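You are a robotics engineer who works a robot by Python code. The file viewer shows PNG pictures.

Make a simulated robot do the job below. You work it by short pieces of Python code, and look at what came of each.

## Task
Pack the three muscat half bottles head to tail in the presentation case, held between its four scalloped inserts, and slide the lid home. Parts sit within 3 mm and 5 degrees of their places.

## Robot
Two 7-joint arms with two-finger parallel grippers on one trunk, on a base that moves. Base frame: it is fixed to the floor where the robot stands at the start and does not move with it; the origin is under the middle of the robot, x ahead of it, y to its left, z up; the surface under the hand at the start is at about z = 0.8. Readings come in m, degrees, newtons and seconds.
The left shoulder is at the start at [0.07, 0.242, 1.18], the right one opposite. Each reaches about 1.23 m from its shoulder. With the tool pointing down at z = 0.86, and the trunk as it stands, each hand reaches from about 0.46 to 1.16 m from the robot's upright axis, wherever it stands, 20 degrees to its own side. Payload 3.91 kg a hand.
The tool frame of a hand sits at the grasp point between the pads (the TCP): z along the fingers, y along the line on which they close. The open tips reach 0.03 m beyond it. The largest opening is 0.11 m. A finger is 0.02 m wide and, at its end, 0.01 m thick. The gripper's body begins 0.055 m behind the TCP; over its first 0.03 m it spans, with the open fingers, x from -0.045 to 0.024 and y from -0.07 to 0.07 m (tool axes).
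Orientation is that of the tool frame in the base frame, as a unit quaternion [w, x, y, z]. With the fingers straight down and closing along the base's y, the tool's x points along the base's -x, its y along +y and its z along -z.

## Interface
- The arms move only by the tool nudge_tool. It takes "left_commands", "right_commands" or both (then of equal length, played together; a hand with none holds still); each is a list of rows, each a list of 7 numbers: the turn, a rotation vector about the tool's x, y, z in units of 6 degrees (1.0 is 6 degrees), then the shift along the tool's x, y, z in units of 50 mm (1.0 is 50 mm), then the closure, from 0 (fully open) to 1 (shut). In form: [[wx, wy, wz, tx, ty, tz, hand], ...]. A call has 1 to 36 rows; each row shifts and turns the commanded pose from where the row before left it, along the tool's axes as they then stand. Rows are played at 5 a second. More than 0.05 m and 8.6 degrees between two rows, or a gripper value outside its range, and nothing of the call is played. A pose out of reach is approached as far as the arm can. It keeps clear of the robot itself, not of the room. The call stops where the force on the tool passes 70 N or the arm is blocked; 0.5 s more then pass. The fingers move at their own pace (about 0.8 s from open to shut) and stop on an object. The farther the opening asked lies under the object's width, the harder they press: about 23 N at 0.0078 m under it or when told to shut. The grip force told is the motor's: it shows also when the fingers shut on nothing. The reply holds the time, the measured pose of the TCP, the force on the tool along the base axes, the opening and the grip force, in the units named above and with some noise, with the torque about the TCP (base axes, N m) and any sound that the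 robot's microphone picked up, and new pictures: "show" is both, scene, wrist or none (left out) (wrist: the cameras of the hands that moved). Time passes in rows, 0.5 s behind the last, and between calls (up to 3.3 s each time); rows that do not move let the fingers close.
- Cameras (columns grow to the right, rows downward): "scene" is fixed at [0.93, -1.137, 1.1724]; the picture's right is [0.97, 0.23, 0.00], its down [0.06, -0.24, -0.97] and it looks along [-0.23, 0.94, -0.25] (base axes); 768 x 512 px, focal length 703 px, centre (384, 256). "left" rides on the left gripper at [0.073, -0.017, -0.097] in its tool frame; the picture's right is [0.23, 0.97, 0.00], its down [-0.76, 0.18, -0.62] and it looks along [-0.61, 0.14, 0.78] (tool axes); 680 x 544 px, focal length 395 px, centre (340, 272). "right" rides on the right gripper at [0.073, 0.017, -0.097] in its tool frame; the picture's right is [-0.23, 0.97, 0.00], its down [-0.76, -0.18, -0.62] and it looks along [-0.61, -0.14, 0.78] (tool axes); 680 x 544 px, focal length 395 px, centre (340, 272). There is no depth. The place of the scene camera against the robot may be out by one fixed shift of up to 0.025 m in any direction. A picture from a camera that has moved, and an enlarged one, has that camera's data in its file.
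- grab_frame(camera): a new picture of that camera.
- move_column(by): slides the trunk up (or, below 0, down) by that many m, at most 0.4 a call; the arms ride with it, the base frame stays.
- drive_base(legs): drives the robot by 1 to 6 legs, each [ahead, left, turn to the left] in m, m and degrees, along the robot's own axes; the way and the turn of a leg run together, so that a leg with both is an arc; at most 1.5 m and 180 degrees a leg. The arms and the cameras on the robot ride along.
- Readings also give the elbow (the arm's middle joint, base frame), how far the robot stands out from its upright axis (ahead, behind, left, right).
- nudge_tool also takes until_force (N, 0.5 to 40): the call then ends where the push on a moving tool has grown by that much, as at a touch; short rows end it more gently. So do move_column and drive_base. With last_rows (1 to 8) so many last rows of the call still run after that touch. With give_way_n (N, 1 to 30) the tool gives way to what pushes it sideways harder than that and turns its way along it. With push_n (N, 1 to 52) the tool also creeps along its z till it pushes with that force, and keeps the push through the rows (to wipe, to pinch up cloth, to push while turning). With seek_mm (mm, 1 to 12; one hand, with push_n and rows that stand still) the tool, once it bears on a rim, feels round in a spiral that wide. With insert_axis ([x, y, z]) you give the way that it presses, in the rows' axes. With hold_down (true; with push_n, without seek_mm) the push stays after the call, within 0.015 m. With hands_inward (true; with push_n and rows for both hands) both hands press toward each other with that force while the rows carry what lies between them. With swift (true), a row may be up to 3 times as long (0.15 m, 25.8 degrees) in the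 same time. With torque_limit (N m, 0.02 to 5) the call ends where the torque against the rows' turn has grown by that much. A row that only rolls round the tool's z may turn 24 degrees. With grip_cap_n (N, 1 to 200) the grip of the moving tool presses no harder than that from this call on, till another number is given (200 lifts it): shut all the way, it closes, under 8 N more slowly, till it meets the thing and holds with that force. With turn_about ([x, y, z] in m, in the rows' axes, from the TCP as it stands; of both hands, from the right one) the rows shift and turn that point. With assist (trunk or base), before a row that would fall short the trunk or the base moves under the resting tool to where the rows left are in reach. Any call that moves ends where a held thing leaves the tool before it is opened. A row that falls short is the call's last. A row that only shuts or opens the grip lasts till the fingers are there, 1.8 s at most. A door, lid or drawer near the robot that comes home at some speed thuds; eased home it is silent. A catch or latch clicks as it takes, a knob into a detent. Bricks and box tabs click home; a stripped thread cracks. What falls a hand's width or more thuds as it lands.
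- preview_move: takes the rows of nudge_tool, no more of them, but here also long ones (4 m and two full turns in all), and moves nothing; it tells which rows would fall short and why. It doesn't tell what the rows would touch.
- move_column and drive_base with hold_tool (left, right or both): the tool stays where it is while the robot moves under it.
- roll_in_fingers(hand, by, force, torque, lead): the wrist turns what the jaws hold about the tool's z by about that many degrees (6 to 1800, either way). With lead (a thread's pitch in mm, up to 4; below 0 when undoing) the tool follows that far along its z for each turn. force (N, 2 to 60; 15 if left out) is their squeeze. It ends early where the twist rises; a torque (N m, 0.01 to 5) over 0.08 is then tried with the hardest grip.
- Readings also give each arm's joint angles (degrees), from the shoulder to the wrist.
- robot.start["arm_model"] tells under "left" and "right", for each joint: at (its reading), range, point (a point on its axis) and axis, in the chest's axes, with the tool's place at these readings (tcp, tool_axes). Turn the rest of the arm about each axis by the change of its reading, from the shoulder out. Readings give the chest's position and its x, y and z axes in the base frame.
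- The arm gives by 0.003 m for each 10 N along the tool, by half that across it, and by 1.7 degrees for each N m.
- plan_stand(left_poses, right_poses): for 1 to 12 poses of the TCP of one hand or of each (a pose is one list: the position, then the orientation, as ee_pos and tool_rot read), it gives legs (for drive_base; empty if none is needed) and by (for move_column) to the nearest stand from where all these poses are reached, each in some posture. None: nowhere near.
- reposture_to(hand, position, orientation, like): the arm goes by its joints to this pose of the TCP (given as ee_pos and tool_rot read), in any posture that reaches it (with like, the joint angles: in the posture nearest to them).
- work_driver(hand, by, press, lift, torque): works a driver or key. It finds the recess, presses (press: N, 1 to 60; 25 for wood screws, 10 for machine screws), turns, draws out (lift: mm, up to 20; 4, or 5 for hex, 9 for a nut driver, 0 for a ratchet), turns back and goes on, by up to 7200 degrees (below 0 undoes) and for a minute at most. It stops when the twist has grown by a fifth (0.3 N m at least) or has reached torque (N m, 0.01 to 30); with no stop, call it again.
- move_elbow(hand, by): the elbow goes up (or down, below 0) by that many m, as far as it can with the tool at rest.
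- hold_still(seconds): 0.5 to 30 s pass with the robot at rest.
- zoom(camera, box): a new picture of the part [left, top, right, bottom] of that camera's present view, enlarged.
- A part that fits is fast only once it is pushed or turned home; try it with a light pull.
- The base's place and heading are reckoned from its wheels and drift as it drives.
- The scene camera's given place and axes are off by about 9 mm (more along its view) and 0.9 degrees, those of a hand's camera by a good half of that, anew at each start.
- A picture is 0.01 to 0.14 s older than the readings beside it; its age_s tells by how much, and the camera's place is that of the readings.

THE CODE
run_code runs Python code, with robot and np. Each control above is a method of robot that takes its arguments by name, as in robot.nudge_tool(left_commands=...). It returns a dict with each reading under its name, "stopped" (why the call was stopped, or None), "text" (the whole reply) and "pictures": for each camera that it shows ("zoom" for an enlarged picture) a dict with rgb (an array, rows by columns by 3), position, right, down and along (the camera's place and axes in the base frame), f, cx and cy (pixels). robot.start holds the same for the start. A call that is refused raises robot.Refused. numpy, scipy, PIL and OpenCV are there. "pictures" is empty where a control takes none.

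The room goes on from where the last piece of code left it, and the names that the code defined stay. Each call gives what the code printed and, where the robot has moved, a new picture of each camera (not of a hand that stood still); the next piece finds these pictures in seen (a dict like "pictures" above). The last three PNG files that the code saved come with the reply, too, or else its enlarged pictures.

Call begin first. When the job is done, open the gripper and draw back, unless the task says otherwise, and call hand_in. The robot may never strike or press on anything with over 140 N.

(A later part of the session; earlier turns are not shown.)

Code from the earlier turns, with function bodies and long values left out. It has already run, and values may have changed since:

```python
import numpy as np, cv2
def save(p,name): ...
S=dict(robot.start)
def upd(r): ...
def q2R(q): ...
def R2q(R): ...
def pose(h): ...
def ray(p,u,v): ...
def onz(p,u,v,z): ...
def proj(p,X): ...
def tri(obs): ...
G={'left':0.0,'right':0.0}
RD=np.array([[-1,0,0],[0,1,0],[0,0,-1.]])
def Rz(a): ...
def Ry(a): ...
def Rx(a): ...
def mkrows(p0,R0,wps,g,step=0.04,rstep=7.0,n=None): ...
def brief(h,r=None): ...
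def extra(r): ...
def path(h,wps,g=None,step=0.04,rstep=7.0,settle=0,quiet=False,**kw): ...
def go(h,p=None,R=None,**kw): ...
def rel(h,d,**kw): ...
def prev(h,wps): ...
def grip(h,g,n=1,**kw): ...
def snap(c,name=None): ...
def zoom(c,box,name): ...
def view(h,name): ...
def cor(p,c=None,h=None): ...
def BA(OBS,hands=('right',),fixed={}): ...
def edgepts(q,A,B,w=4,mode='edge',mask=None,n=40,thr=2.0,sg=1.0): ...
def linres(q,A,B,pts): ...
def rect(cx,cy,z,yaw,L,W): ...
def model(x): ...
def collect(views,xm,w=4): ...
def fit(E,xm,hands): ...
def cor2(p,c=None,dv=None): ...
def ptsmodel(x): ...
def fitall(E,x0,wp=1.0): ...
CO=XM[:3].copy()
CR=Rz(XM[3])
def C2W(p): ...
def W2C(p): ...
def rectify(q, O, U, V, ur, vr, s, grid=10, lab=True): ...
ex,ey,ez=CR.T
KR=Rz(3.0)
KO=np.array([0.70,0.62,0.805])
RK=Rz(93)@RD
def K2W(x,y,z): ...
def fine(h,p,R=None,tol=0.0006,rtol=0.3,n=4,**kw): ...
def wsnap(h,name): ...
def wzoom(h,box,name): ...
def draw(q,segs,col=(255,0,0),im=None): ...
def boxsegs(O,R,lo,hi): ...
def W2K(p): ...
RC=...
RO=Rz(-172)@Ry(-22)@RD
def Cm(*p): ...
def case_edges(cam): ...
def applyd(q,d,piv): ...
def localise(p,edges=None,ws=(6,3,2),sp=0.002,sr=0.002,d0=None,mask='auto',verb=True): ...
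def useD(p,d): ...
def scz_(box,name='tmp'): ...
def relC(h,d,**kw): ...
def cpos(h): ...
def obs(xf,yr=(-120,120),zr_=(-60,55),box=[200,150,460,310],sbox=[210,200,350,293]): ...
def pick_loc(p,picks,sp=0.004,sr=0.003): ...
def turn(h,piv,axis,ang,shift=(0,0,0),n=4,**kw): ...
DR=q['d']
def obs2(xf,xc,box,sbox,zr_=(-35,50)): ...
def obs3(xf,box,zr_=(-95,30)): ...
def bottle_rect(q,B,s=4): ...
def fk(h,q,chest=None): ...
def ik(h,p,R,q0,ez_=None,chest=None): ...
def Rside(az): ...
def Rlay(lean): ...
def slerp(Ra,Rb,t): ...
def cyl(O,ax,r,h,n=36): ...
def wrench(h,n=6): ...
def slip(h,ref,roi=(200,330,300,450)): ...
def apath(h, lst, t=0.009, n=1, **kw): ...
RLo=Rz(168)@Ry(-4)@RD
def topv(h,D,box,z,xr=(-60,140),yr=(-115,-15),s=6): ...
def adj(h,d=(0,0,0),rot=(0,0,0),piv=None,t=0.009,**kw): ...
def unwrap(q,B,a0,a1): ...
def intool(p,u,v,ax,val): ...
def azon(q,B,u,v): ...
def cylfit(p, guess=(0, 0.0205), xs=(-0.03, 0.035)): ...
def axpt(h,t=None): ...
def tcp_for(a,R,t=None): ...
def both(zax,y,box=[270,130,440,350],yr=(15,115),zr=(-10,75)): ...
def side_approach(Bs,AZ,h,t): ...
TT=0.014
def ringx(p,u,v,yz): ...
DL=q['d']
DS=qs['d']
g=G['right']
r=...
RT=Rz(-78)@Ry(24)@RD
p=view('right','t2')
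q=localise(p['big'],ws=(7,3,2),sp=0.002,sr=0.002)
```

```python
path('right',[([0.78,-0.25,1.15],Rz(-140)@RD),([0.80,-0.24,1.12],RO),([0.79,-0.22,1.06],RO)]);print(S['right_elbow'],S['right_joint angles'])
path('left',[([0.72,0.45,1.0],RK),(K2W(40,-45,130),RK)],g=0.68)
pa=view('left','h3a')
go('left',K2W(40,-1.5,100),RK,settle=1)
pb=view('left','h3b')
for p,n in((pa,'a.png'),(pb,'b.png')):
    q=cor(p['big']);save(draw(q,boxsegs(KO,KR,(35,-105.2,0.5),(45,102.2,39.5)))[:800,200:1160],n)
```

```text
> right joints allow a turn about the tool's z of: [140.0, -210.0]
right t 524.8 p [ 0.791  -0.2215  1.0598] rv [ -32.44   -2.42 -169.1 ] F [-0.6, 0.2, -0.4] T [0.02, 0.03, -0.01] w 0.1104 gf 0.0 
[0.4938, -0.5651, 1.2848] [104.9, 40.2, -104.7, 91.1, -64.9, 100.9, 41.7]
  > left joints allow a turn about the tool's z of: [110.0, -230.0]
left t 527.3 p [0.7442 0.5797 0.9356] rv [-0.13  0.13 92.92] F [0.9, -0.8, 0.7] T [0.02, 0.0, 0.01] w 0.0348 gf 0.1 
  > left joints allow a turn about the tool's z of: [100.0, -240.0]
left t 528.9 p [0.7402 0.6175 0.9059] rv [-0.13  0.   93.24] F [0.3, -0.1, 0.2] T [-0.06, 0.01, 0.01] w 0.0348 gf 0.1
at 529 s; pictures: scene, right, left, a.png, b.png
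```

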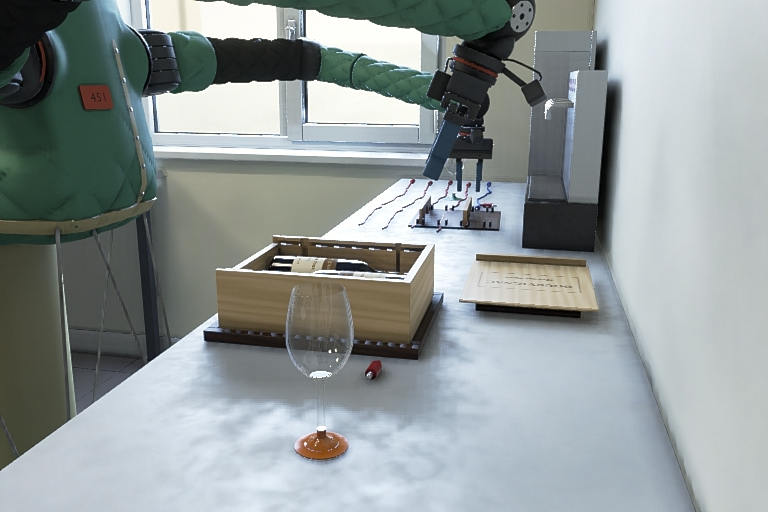

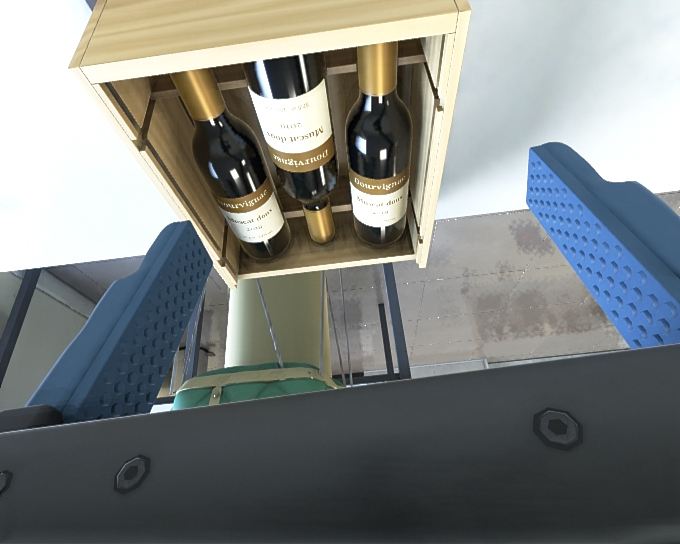

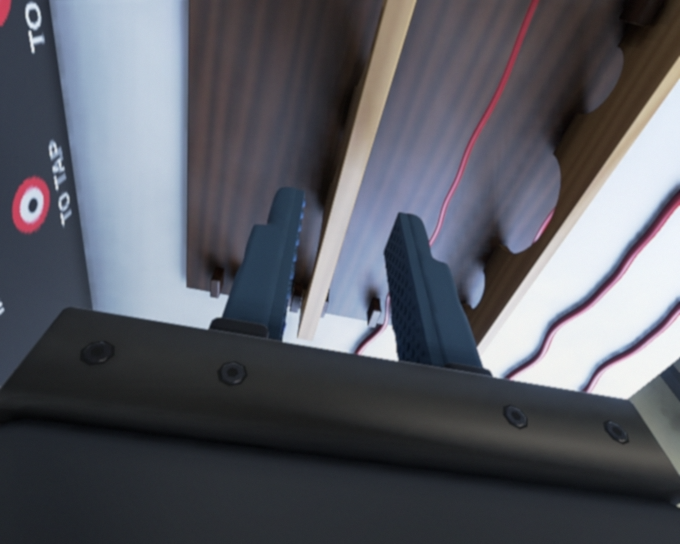

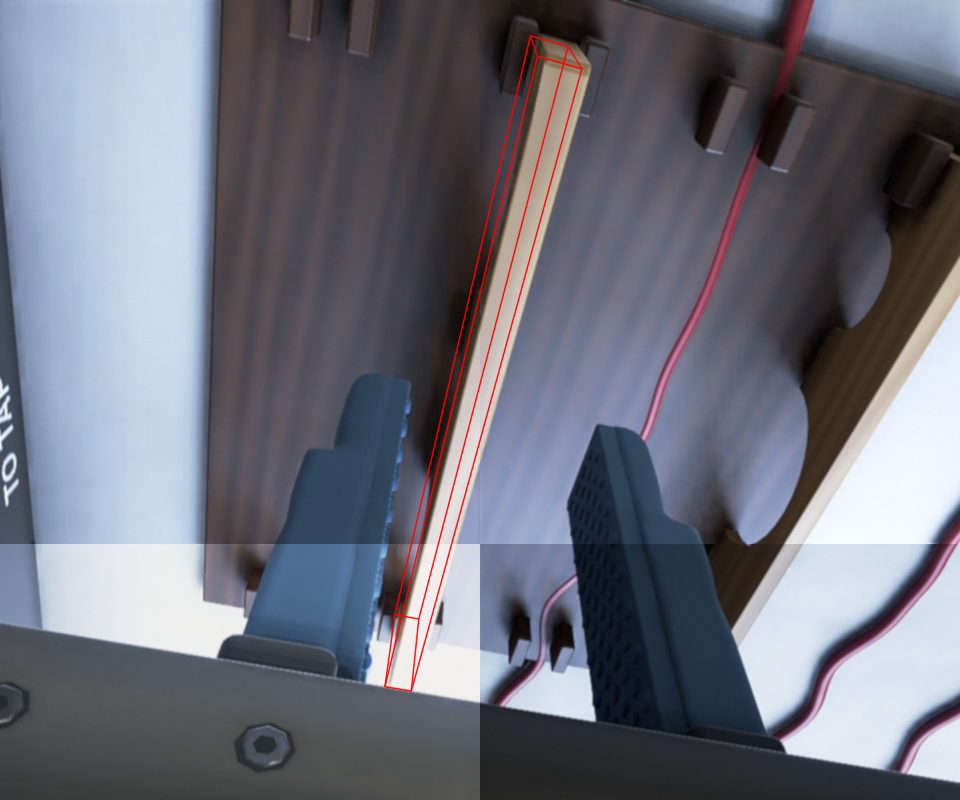

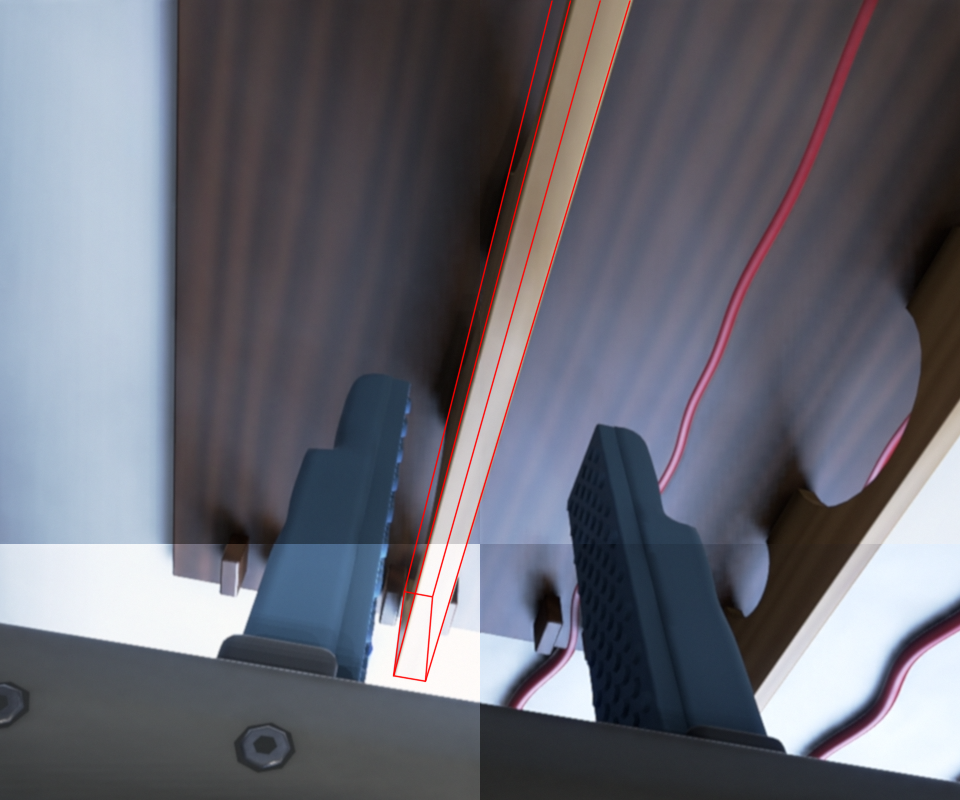

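```python
import inspect
print(pose('left'), pose('right'), G)
```

```text
(array([0.74  , 0.618 , 0.9055]), array([[ 0.0594, -0.9982,  0.0015],
       [-0.9982, -0.0594, -0.0014],
       [ 0.0015, -0.0014, -1.    ]])) (array([ 0.7916, -0.2214,  1.0607]), array([[ 0.9201,  0.1385, -0.3664],
       [ 0.1279, -0.9904, -0.053 ],
       [-0.3702,  0.0019, -0.929 ]])) {'left': 0.68, 'right': 0}
at 529 s; pictures: none, as the robot has not moved
```

```python
pl=view('left','rk_i3')
pr=view('right','obsN')
save(pl['big'],'a.png');save(pr['big'],'b.png')
print(DR, DS)
```

```text
[ 0.0006 -0.0018 -0.0014  0.0005  0.0014  0.0022] [ 0.0003 -0.003  -0.0007  0.0006  0.0025  0.    ]
at 530 s; pictures: scene, a.png, b.png
```

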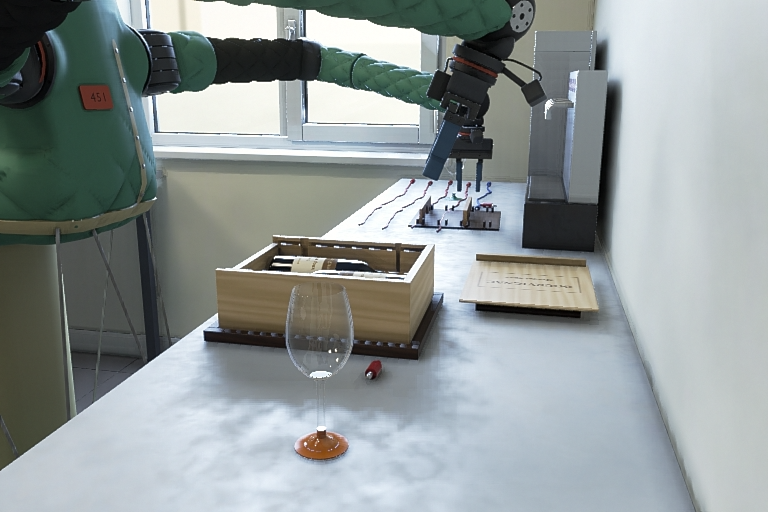

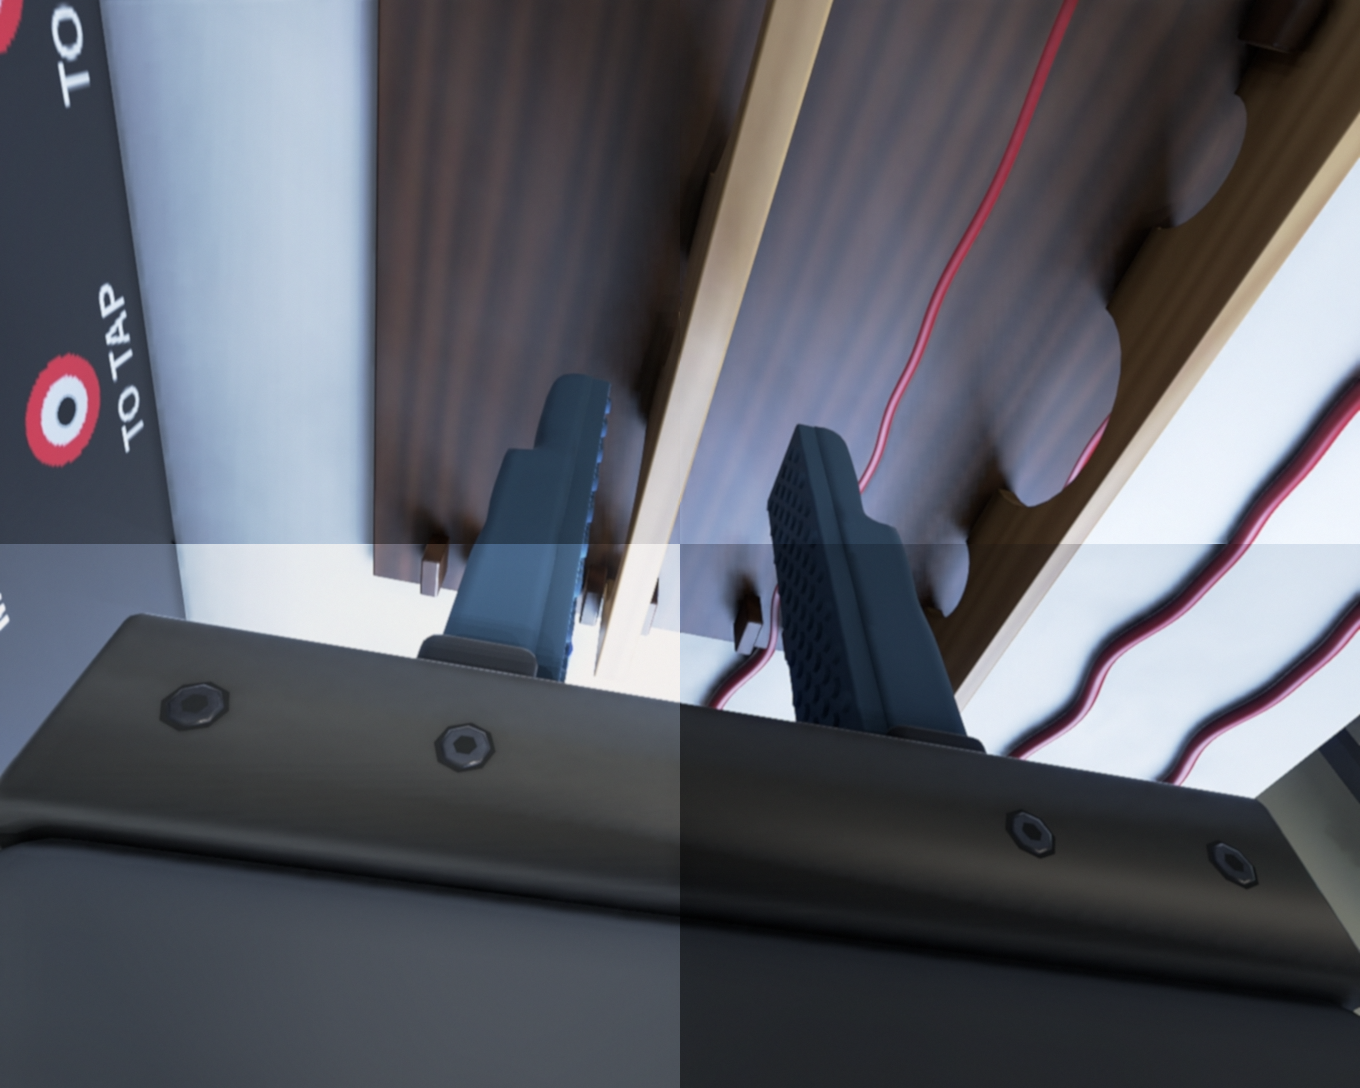

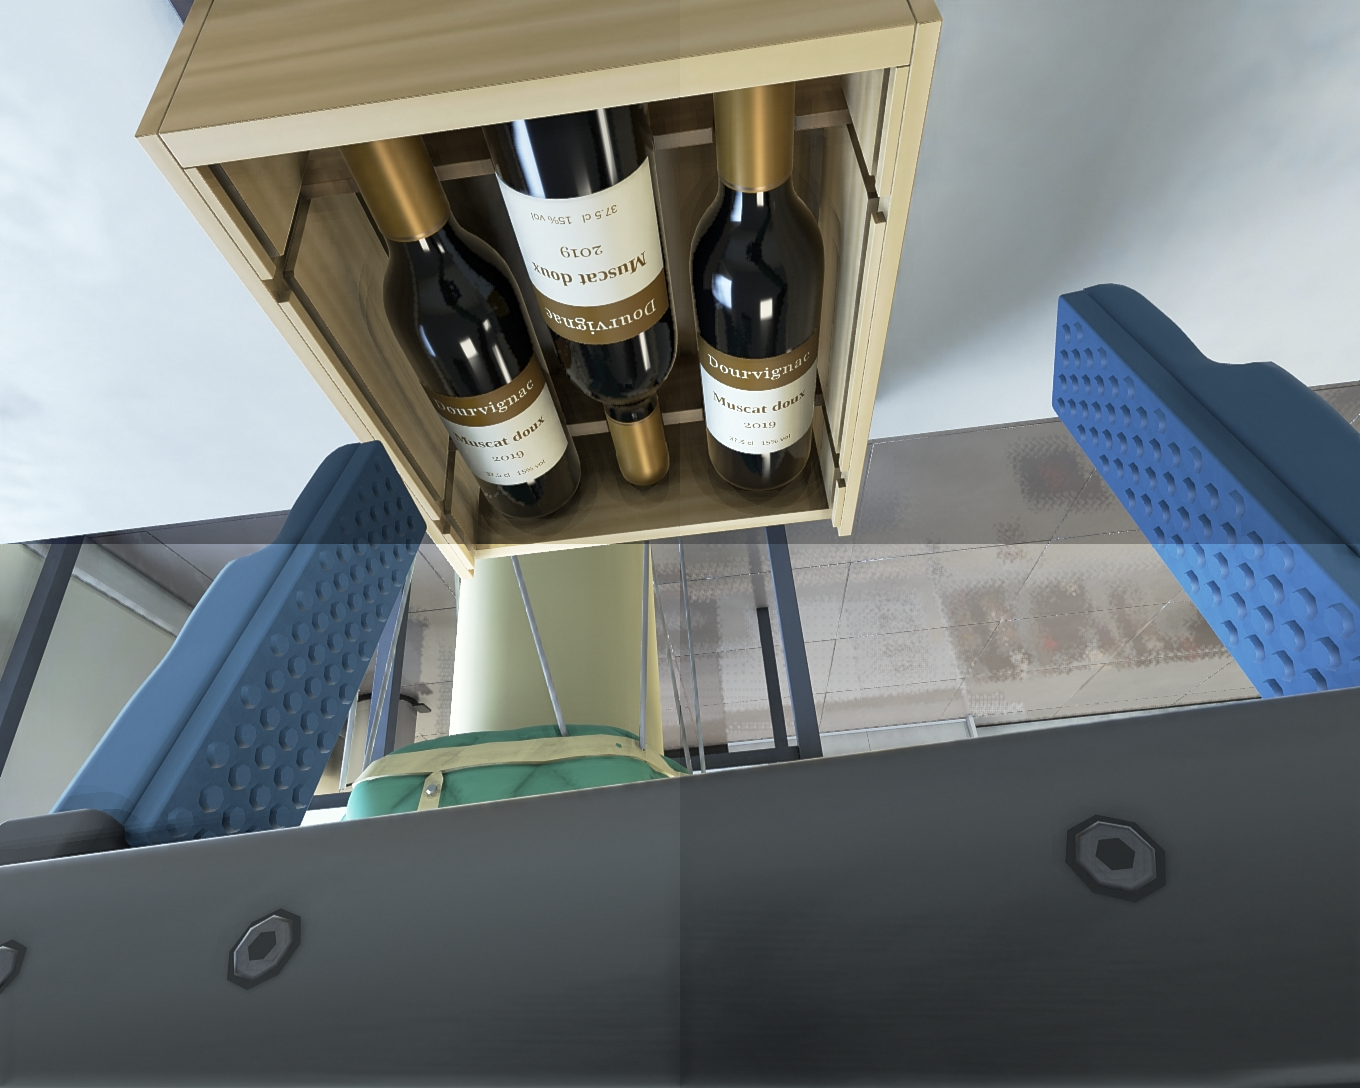

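```python
d0=pick_loc(pr['big'],[(np.array([137,135]),Cm(135.3,111.3,0)),(np.array([942,20]),Cm(135.3,-111.3,0)),(np.array([851,535]),Cm(-135.3,-111.3,0))])
q=localise(pr['big'],ws=(4,3,2),d0=d0,sp=0.004,sr=0.003)
DR=q['d']
im=draw(q,boxsegs(CO,CR,(-135.3,-111.3,-90),(135.3,111.3,0))+boxsegs(CO,CR,(-124.7,-100.7,-90.5),(124.7,100.7,0)))
im=draw(q,boxsegs(CO,CR,(-84,-104.7,-90.5),(-73.2,104.7,0))+boxsegs(CO,CR,(74.8,-104.7,-90.5),(81.8,104.7,0)),(0,255,0),im)
save(cv2.resize(im[:620,100:1000],None,fx=1.6,fy=1.6,interpolation=cv2.INTER_CUBIC),'a.png')
```

```text
[-0.1  0.3  0.3 -0.1 -0.3 -0.5  0.3 -1.2  0.2  0.3 -0.7  0.4] [ 0.0013 -0.0048  0.0006  0.001  -0.0022  0.0011]
loc 15 edges med 0.27269966326283246 d [ 1.3 -5.2  0.1] [ 0.03 -0.13 -0.02]
at 530 s; pictures: a.png
```

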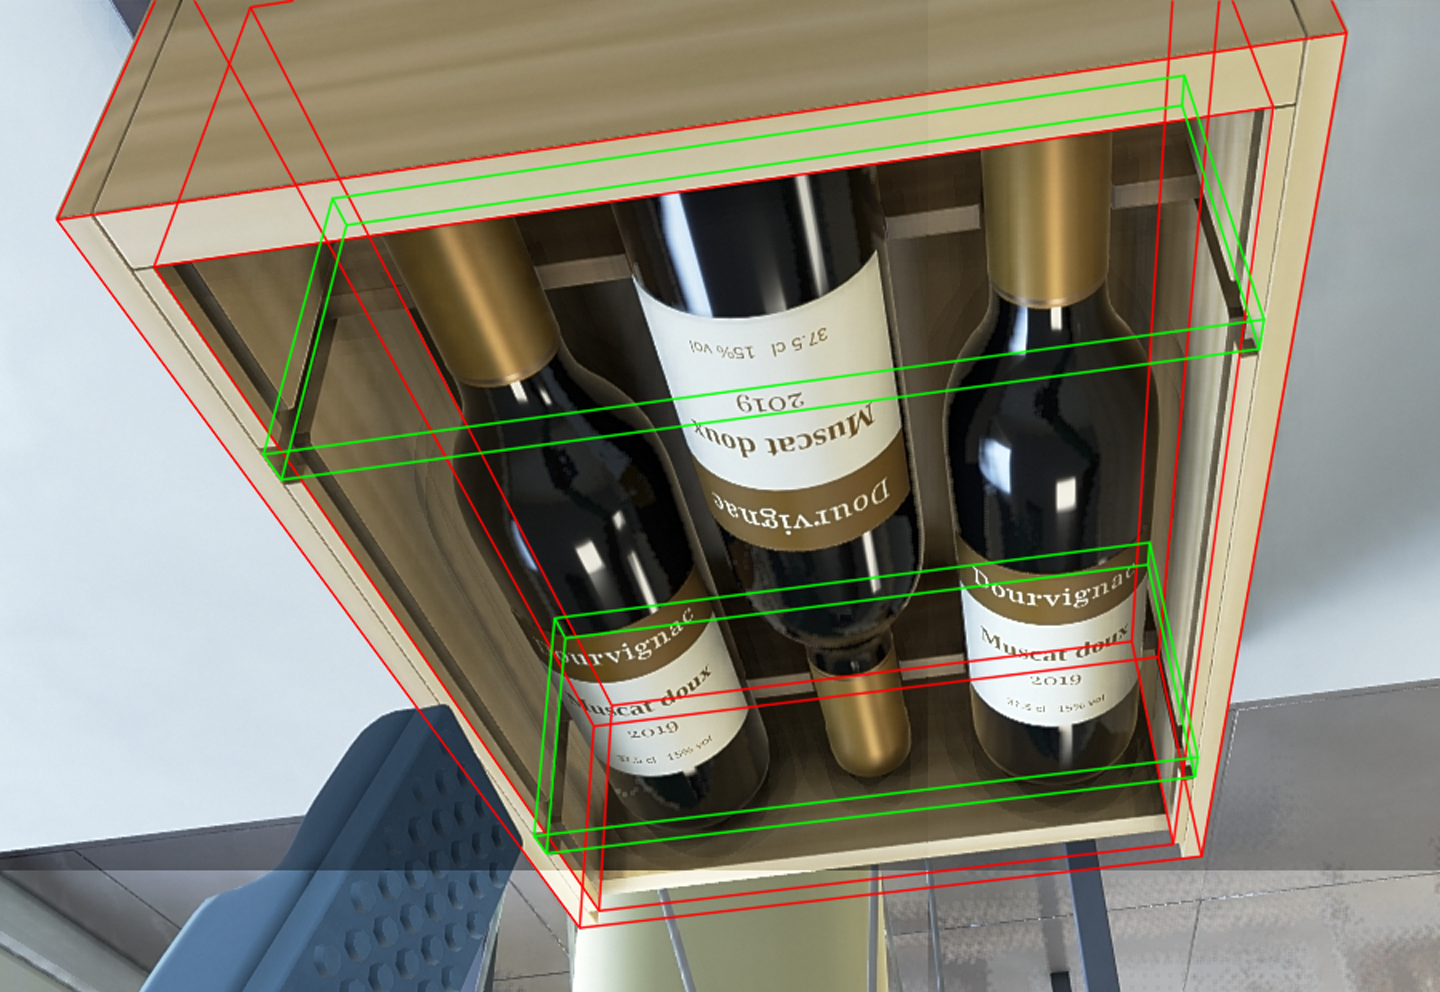

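```python
print(W2K(pose('left')[0]))
r=go('left',K2W(39.6,-1.6,52.5),RK,step=0.008,until_force=5,settle=2)
print(W2K(pose('left')[0]))
pl=view('left','rk_i3b');save(pl['big'],'a.png')
s=scz_([400,150,520,240]);save(s,'b.png')
```

```text
[ 39.9351  -4.1958 100.4   ]
  > left_mean force: [0.04, -0.41, -0.21]
  > right_mean force: [0.18, -0.25, -0.06]
  > left joints allow a turn about the tool's z of: [100.0, -240.0]
left t 532.9 p [0.7377 0.6205 0.8571] rv [ 0.    0.26 92.75] F [0.1, -1.0, -1.2] T [-0.01, 0.02, -0.01] w 0.0348 gf 0.1 
[37.6745 -1.4738 52.1   ]
at 533 s; pictures: scene, left, a.png, b.png
```

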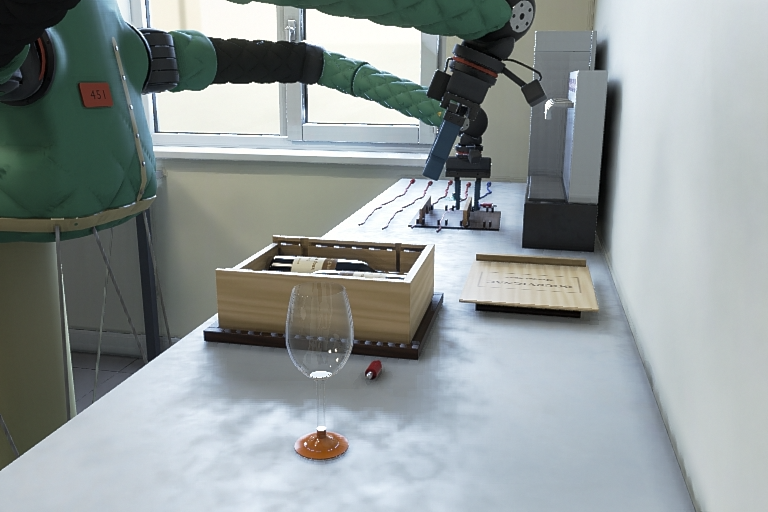

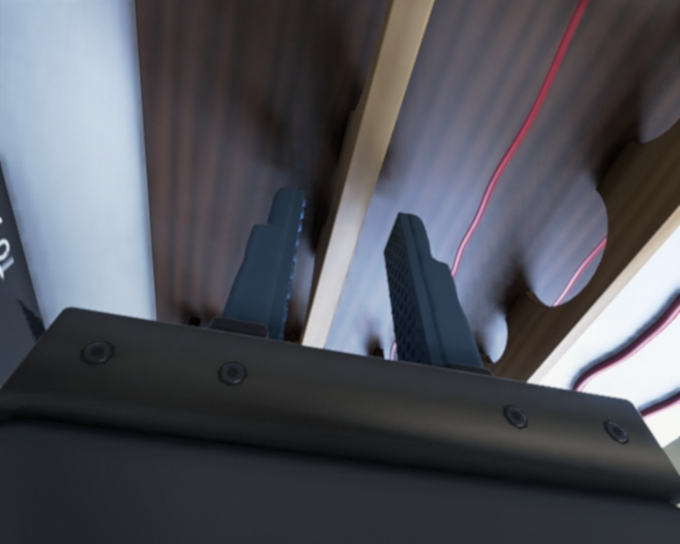

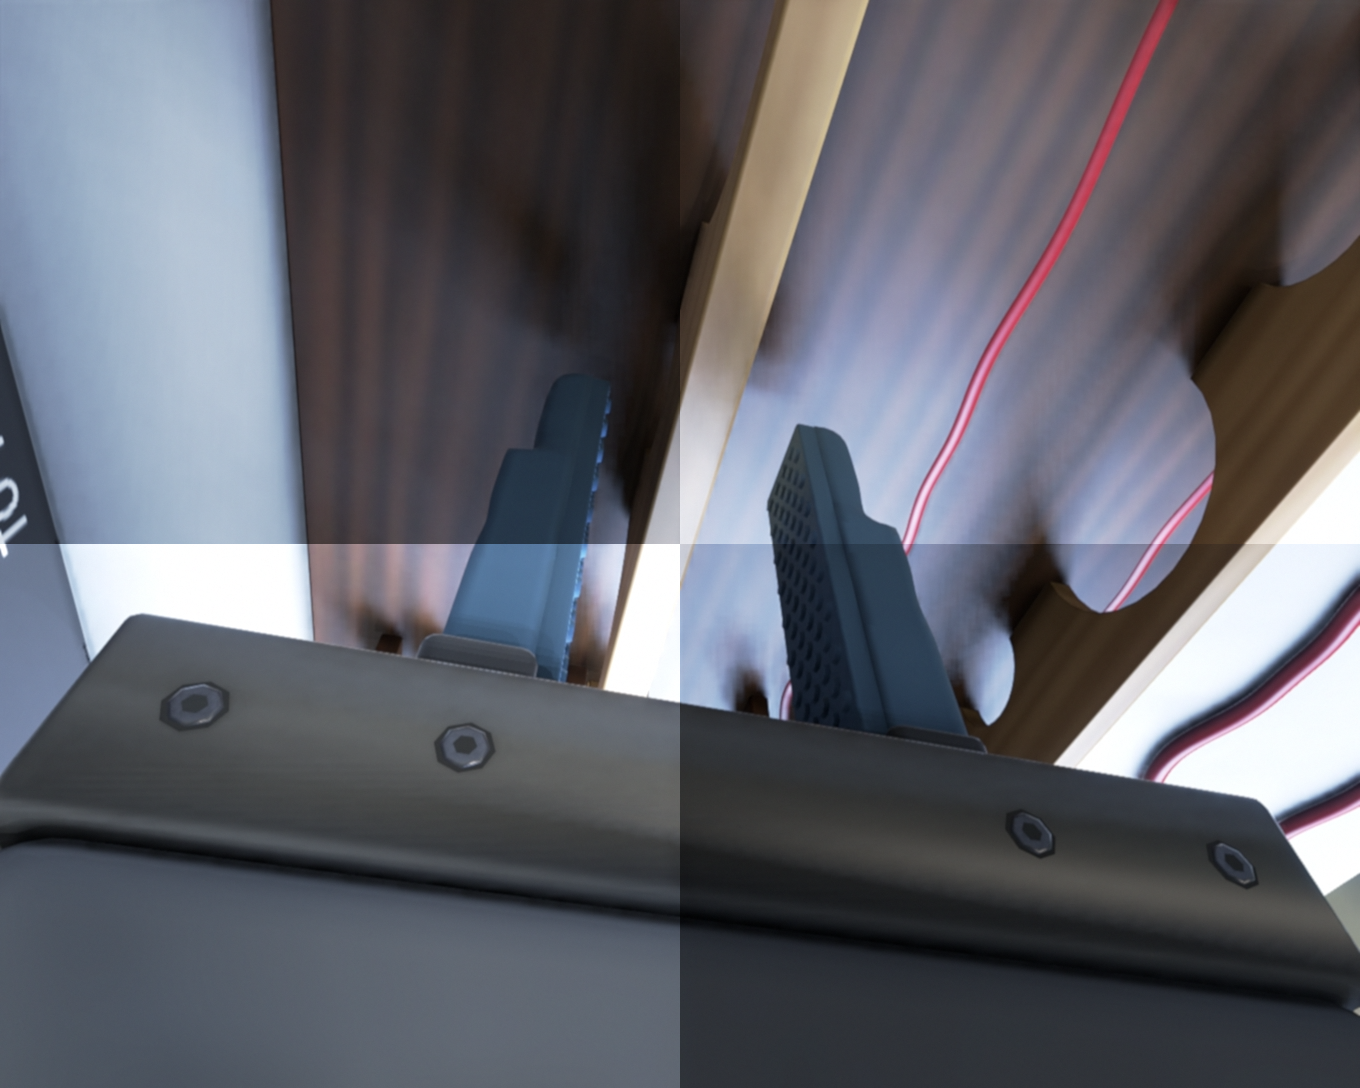

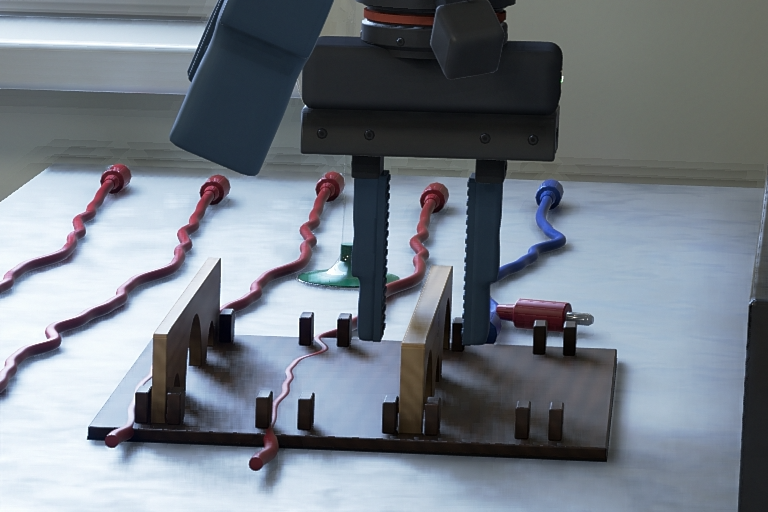

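```python
q=cor(pl['big'])
KR=Rz(3)
im=draw(q,boxsegs(K2W(39.5,-1.7,0),KR,(-5,-103.6,0.5),(5,103.6,39.5)))
p,R=pose('left')
im=draw(q,boxsegs(p,R,(-10,-17.4-10.7,0),(10,-17.4,29.5))+boxsegs(p,R,(-10,17.4,0),(10,17.4+10.7,29.5)),(0,255,0),im)
save(im[:760,350:1100],'a.png')
```

```text
at 533 s; pictures: a.png
```

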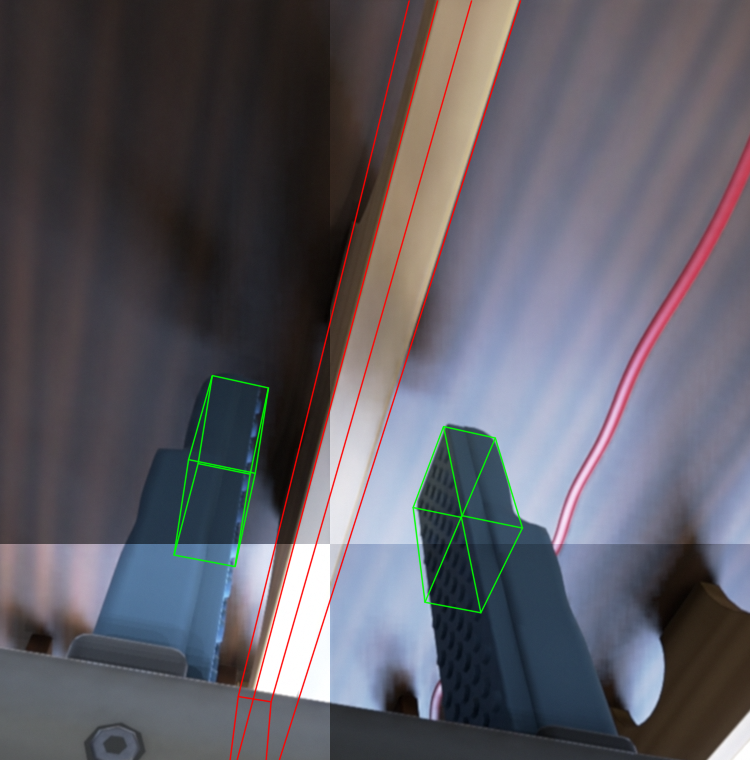

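```python
r=rel('left',KR@np.array([0.0015,0,0]),settle=2)
print(W2K(pose('left')[0]))
grip('left',0.85,n=3)
grip('left',1.0,n=5)
print(W2K(pose('left')[0]))
```

```text
> left_mean force: [-0.19, -0.25, 0.04]
  > right_mean force: [0.2, 0.08, 0.19]
  > left joints allow a turn about the tool's z of: [100.0, -240.0]
left t 534.1 p [0.7388 0.6222 0.8582] rv [ 0.    0.26 92.75] F [-0.2, 0.9, -0.5] T [0.02, 0.01, 0.0] w 0.0348 gf 0.1 
[38.862   0.1663 53.2   ]
  > left_mean force: [0.08, 0.09, -0.05]
  > right_mean force: [0.0, 0.01, -0.02]
  > left joints allow a turn about the tool's z of: [100.0, -240.0]
left t 535.3 p [0.7391 0.6219 0.8581] rv [-0.13  0.26 92.75] F [0.1, 0.4, 0.0] T [0.0, -0.02, -0.01] w 0.0167 gf 0.1 
  > left_mean force: [0.1, 0.09, 0.04]
  > right_mean force: [-0.09, -0.11, 0.03]
  > left joints allow a turn about the tool's z of: [100.0, -240.0]
left t 536.9 p [0.7396 0.6201 0.857 ] rv [ 0.26  0.   92.84] F [-0.3, 0.3, 0.4] T [-0.01, 0.02, 0.0] w 0.0097 gf 23.4 
[39.551  -1.9726 52.    ]
at 537 s; pictures: scene, left
```

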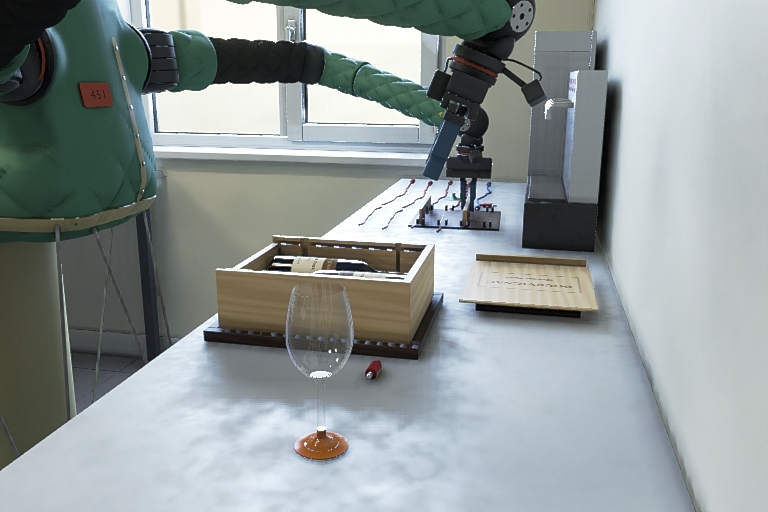

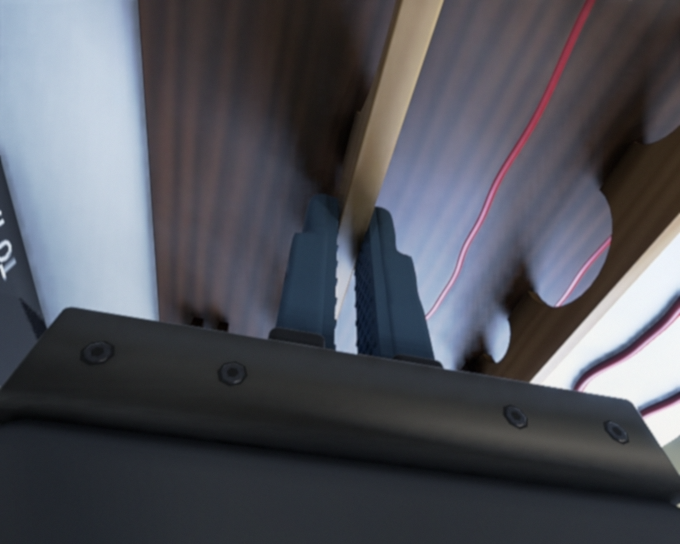

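```python
r=rel('left',[0,0,0.03],step=0.005,until_force=6)
if not r['stopped']:
    r=rel('left',[0,0,0.115],step=0.02)
    s=scz_([400,110,520,230]);save(s,'b.png')
    prev('left',[([0.60,0.25,1.0],RC),(Cm(-78.5,0,100),RC),(Cm(-78.5,0,62),RC),(Cm(-78.5,0,0),RC)])
```

```text
> left joints allow a turn about the tool's z of: [100.0, -240.0]
left t 538.5 p [0.7397 0.6205 0.887 ] rv [ 0.26  0.   92.84] F [0.6, 0.4, 0.2] T [-0.06, -0.01, 0.01] w 0.0097 gf 22.8 
  > left joints allow a turn about the tool's z of: [100.0, -240.0]
left t 540.2 p [0.7383 0.6212 1.0027] rv [ 0.26  0.   92.84] F [1.2, -0.5, -0.1] T [-0.01, -0.01, 0.0] w 0.0097 gf 22.9 
every row is in reach
at 540 s; pictures: scene, left, b.png
```

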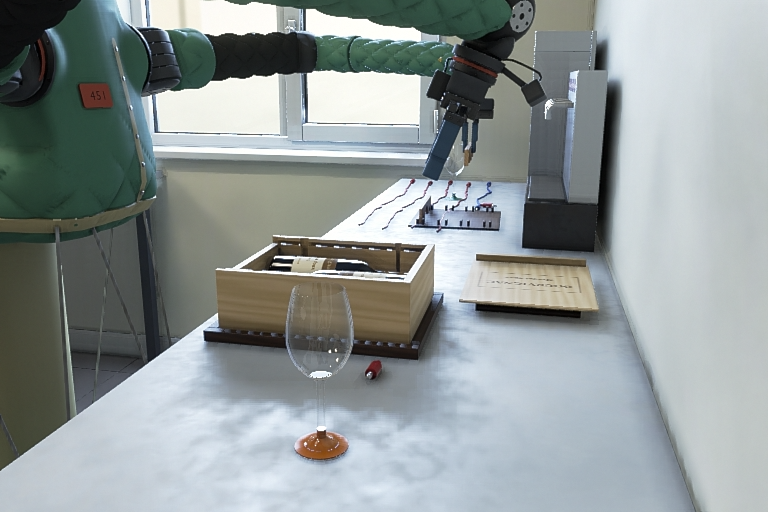

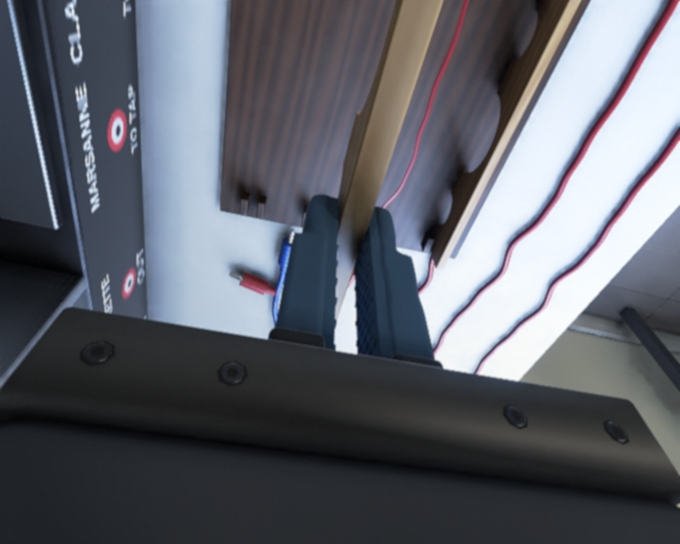

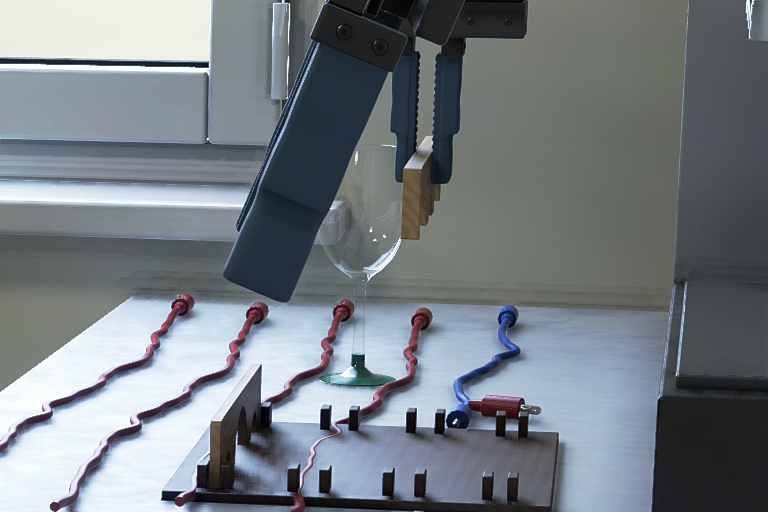

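```python
r=path('left',[([0.60,0.25,1.01],RC),(Cm(-78.5,0,105),RC)],step=0.03)
r=go('left',Cm(-78.5,0,61),RC,step=0.01,until_force=4,settle=3)
print(cpos('left'))
obs2(-73.5,-78.5,[200,150,460,310],[210,200,350,293])
```

```text
> left joints allow a turn about the tool's z of: [180.0, -190.0]
left t 547.1 p [ 0.55   -0.1897  1.0031] rv [-0.26  0.   90.81] F [-0.2, 0.7, -0.8] T [-0.01, 0.01, -0.03] w 0.0097 gf 23.0 
  > left_mean force: [0.19, 0.0, -0.66]
  > right_mean force: [-0.19, 0.4, 0.0]
  > left joints allow a turn about the tool's z of: [180.0, -160.0]
left t 549.6 p [ 0.5528 -0.1932  0.9608] rv [ 0.    0.   90.81] F [0.1, 0.6, -0.1] T [0.0, -0.01, -0.01] w 0.0097 gf 22.8 
[-78.6  -1.8  61.5]
at 550 s; pictures: scene, left, a.png
```

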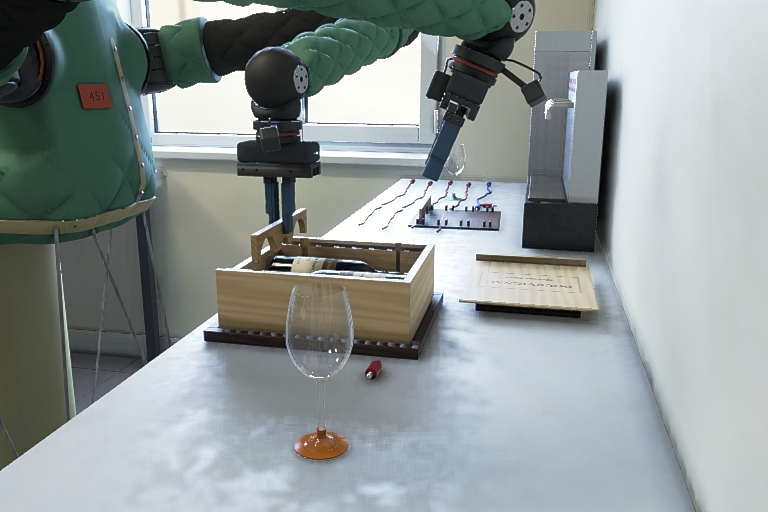

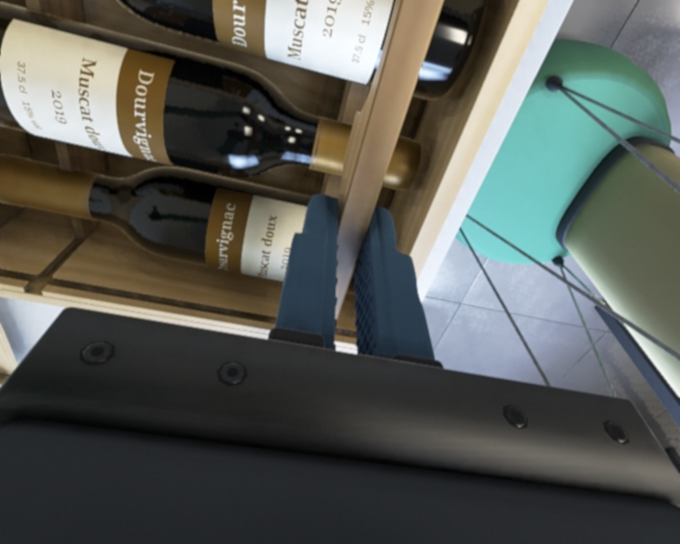

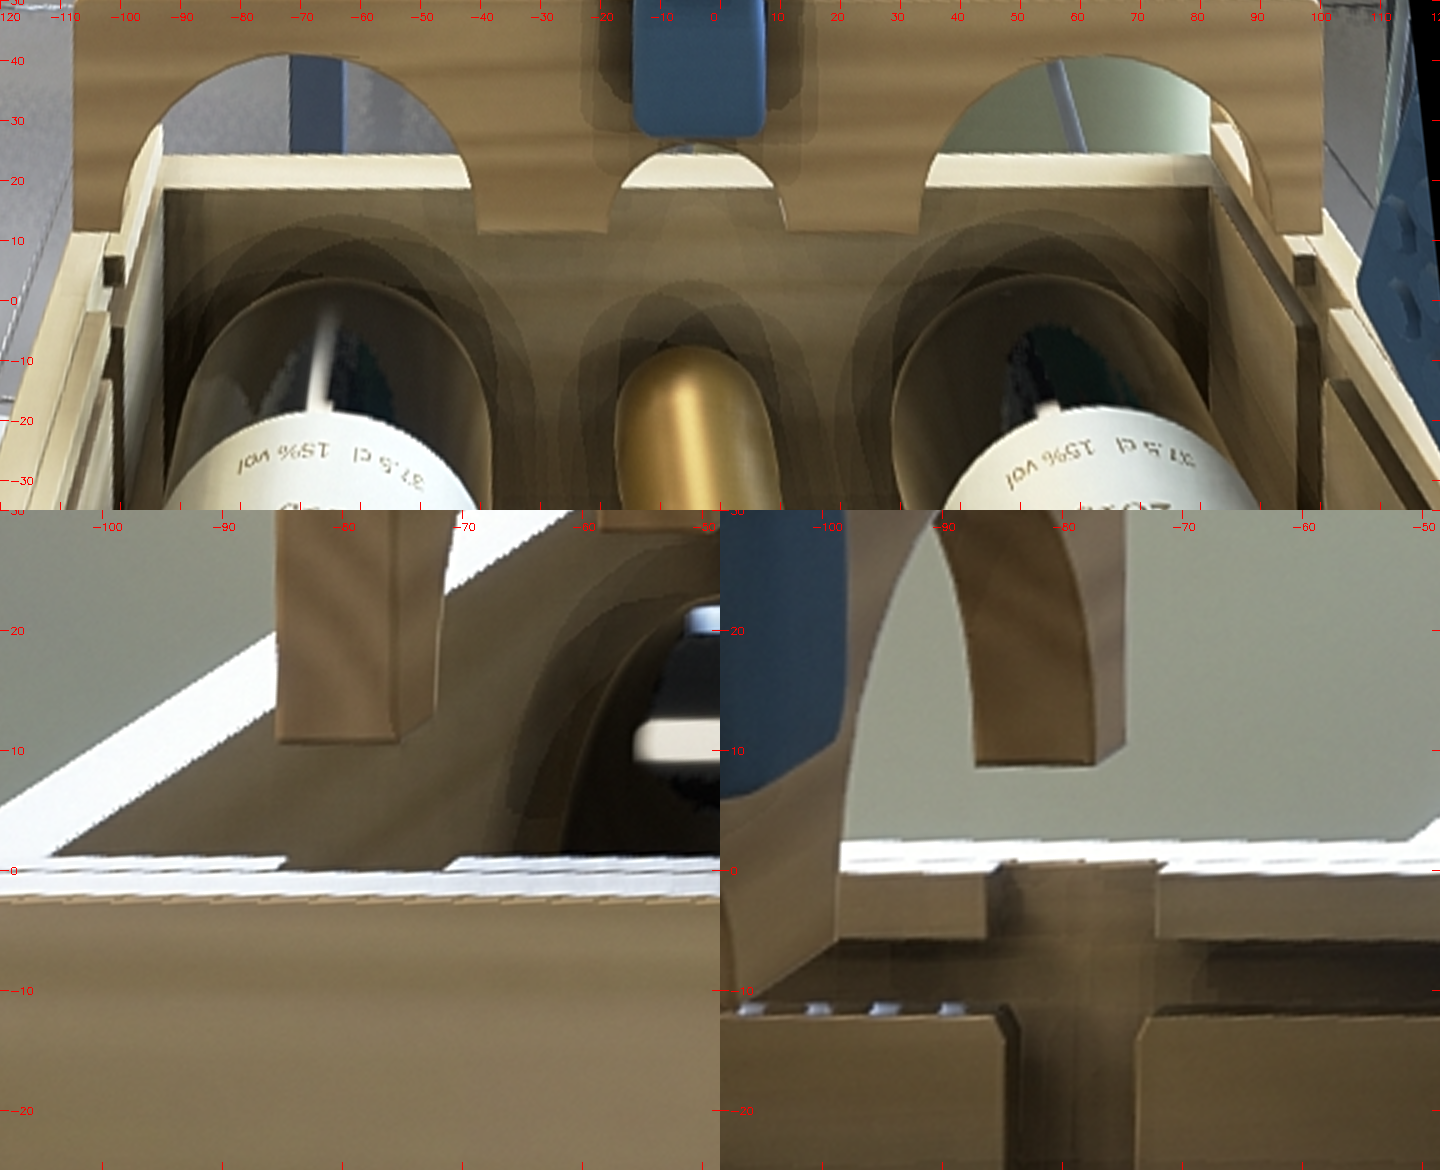

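```python
r=relC('left',[0,3.6,-6],step=0.002,until_force=3,settle=3)
print(cpos('left'))
obs2(-73.5,-78.5,[200,150,460,310],[210,200,350,293])
```

```text
> left_mean force: [0.16, 0.11, -0.42]
  > right_mean force: [0.18, 0.3, -0.1]
  > left joints allow a turn about the tool's z of: [180.0, -160.0]
left t 551.2 p [ 0.554  -0.1893  0.9548] rv [-0.13 -0.13 90.81] F [0.0, 0.2, -0.4] T [0.0, -0.01, 0.03] w 0.0097 gf 23.0 
[-77.4   2.   55.5]
at 551 s; pictures: scene, left, a.png
```

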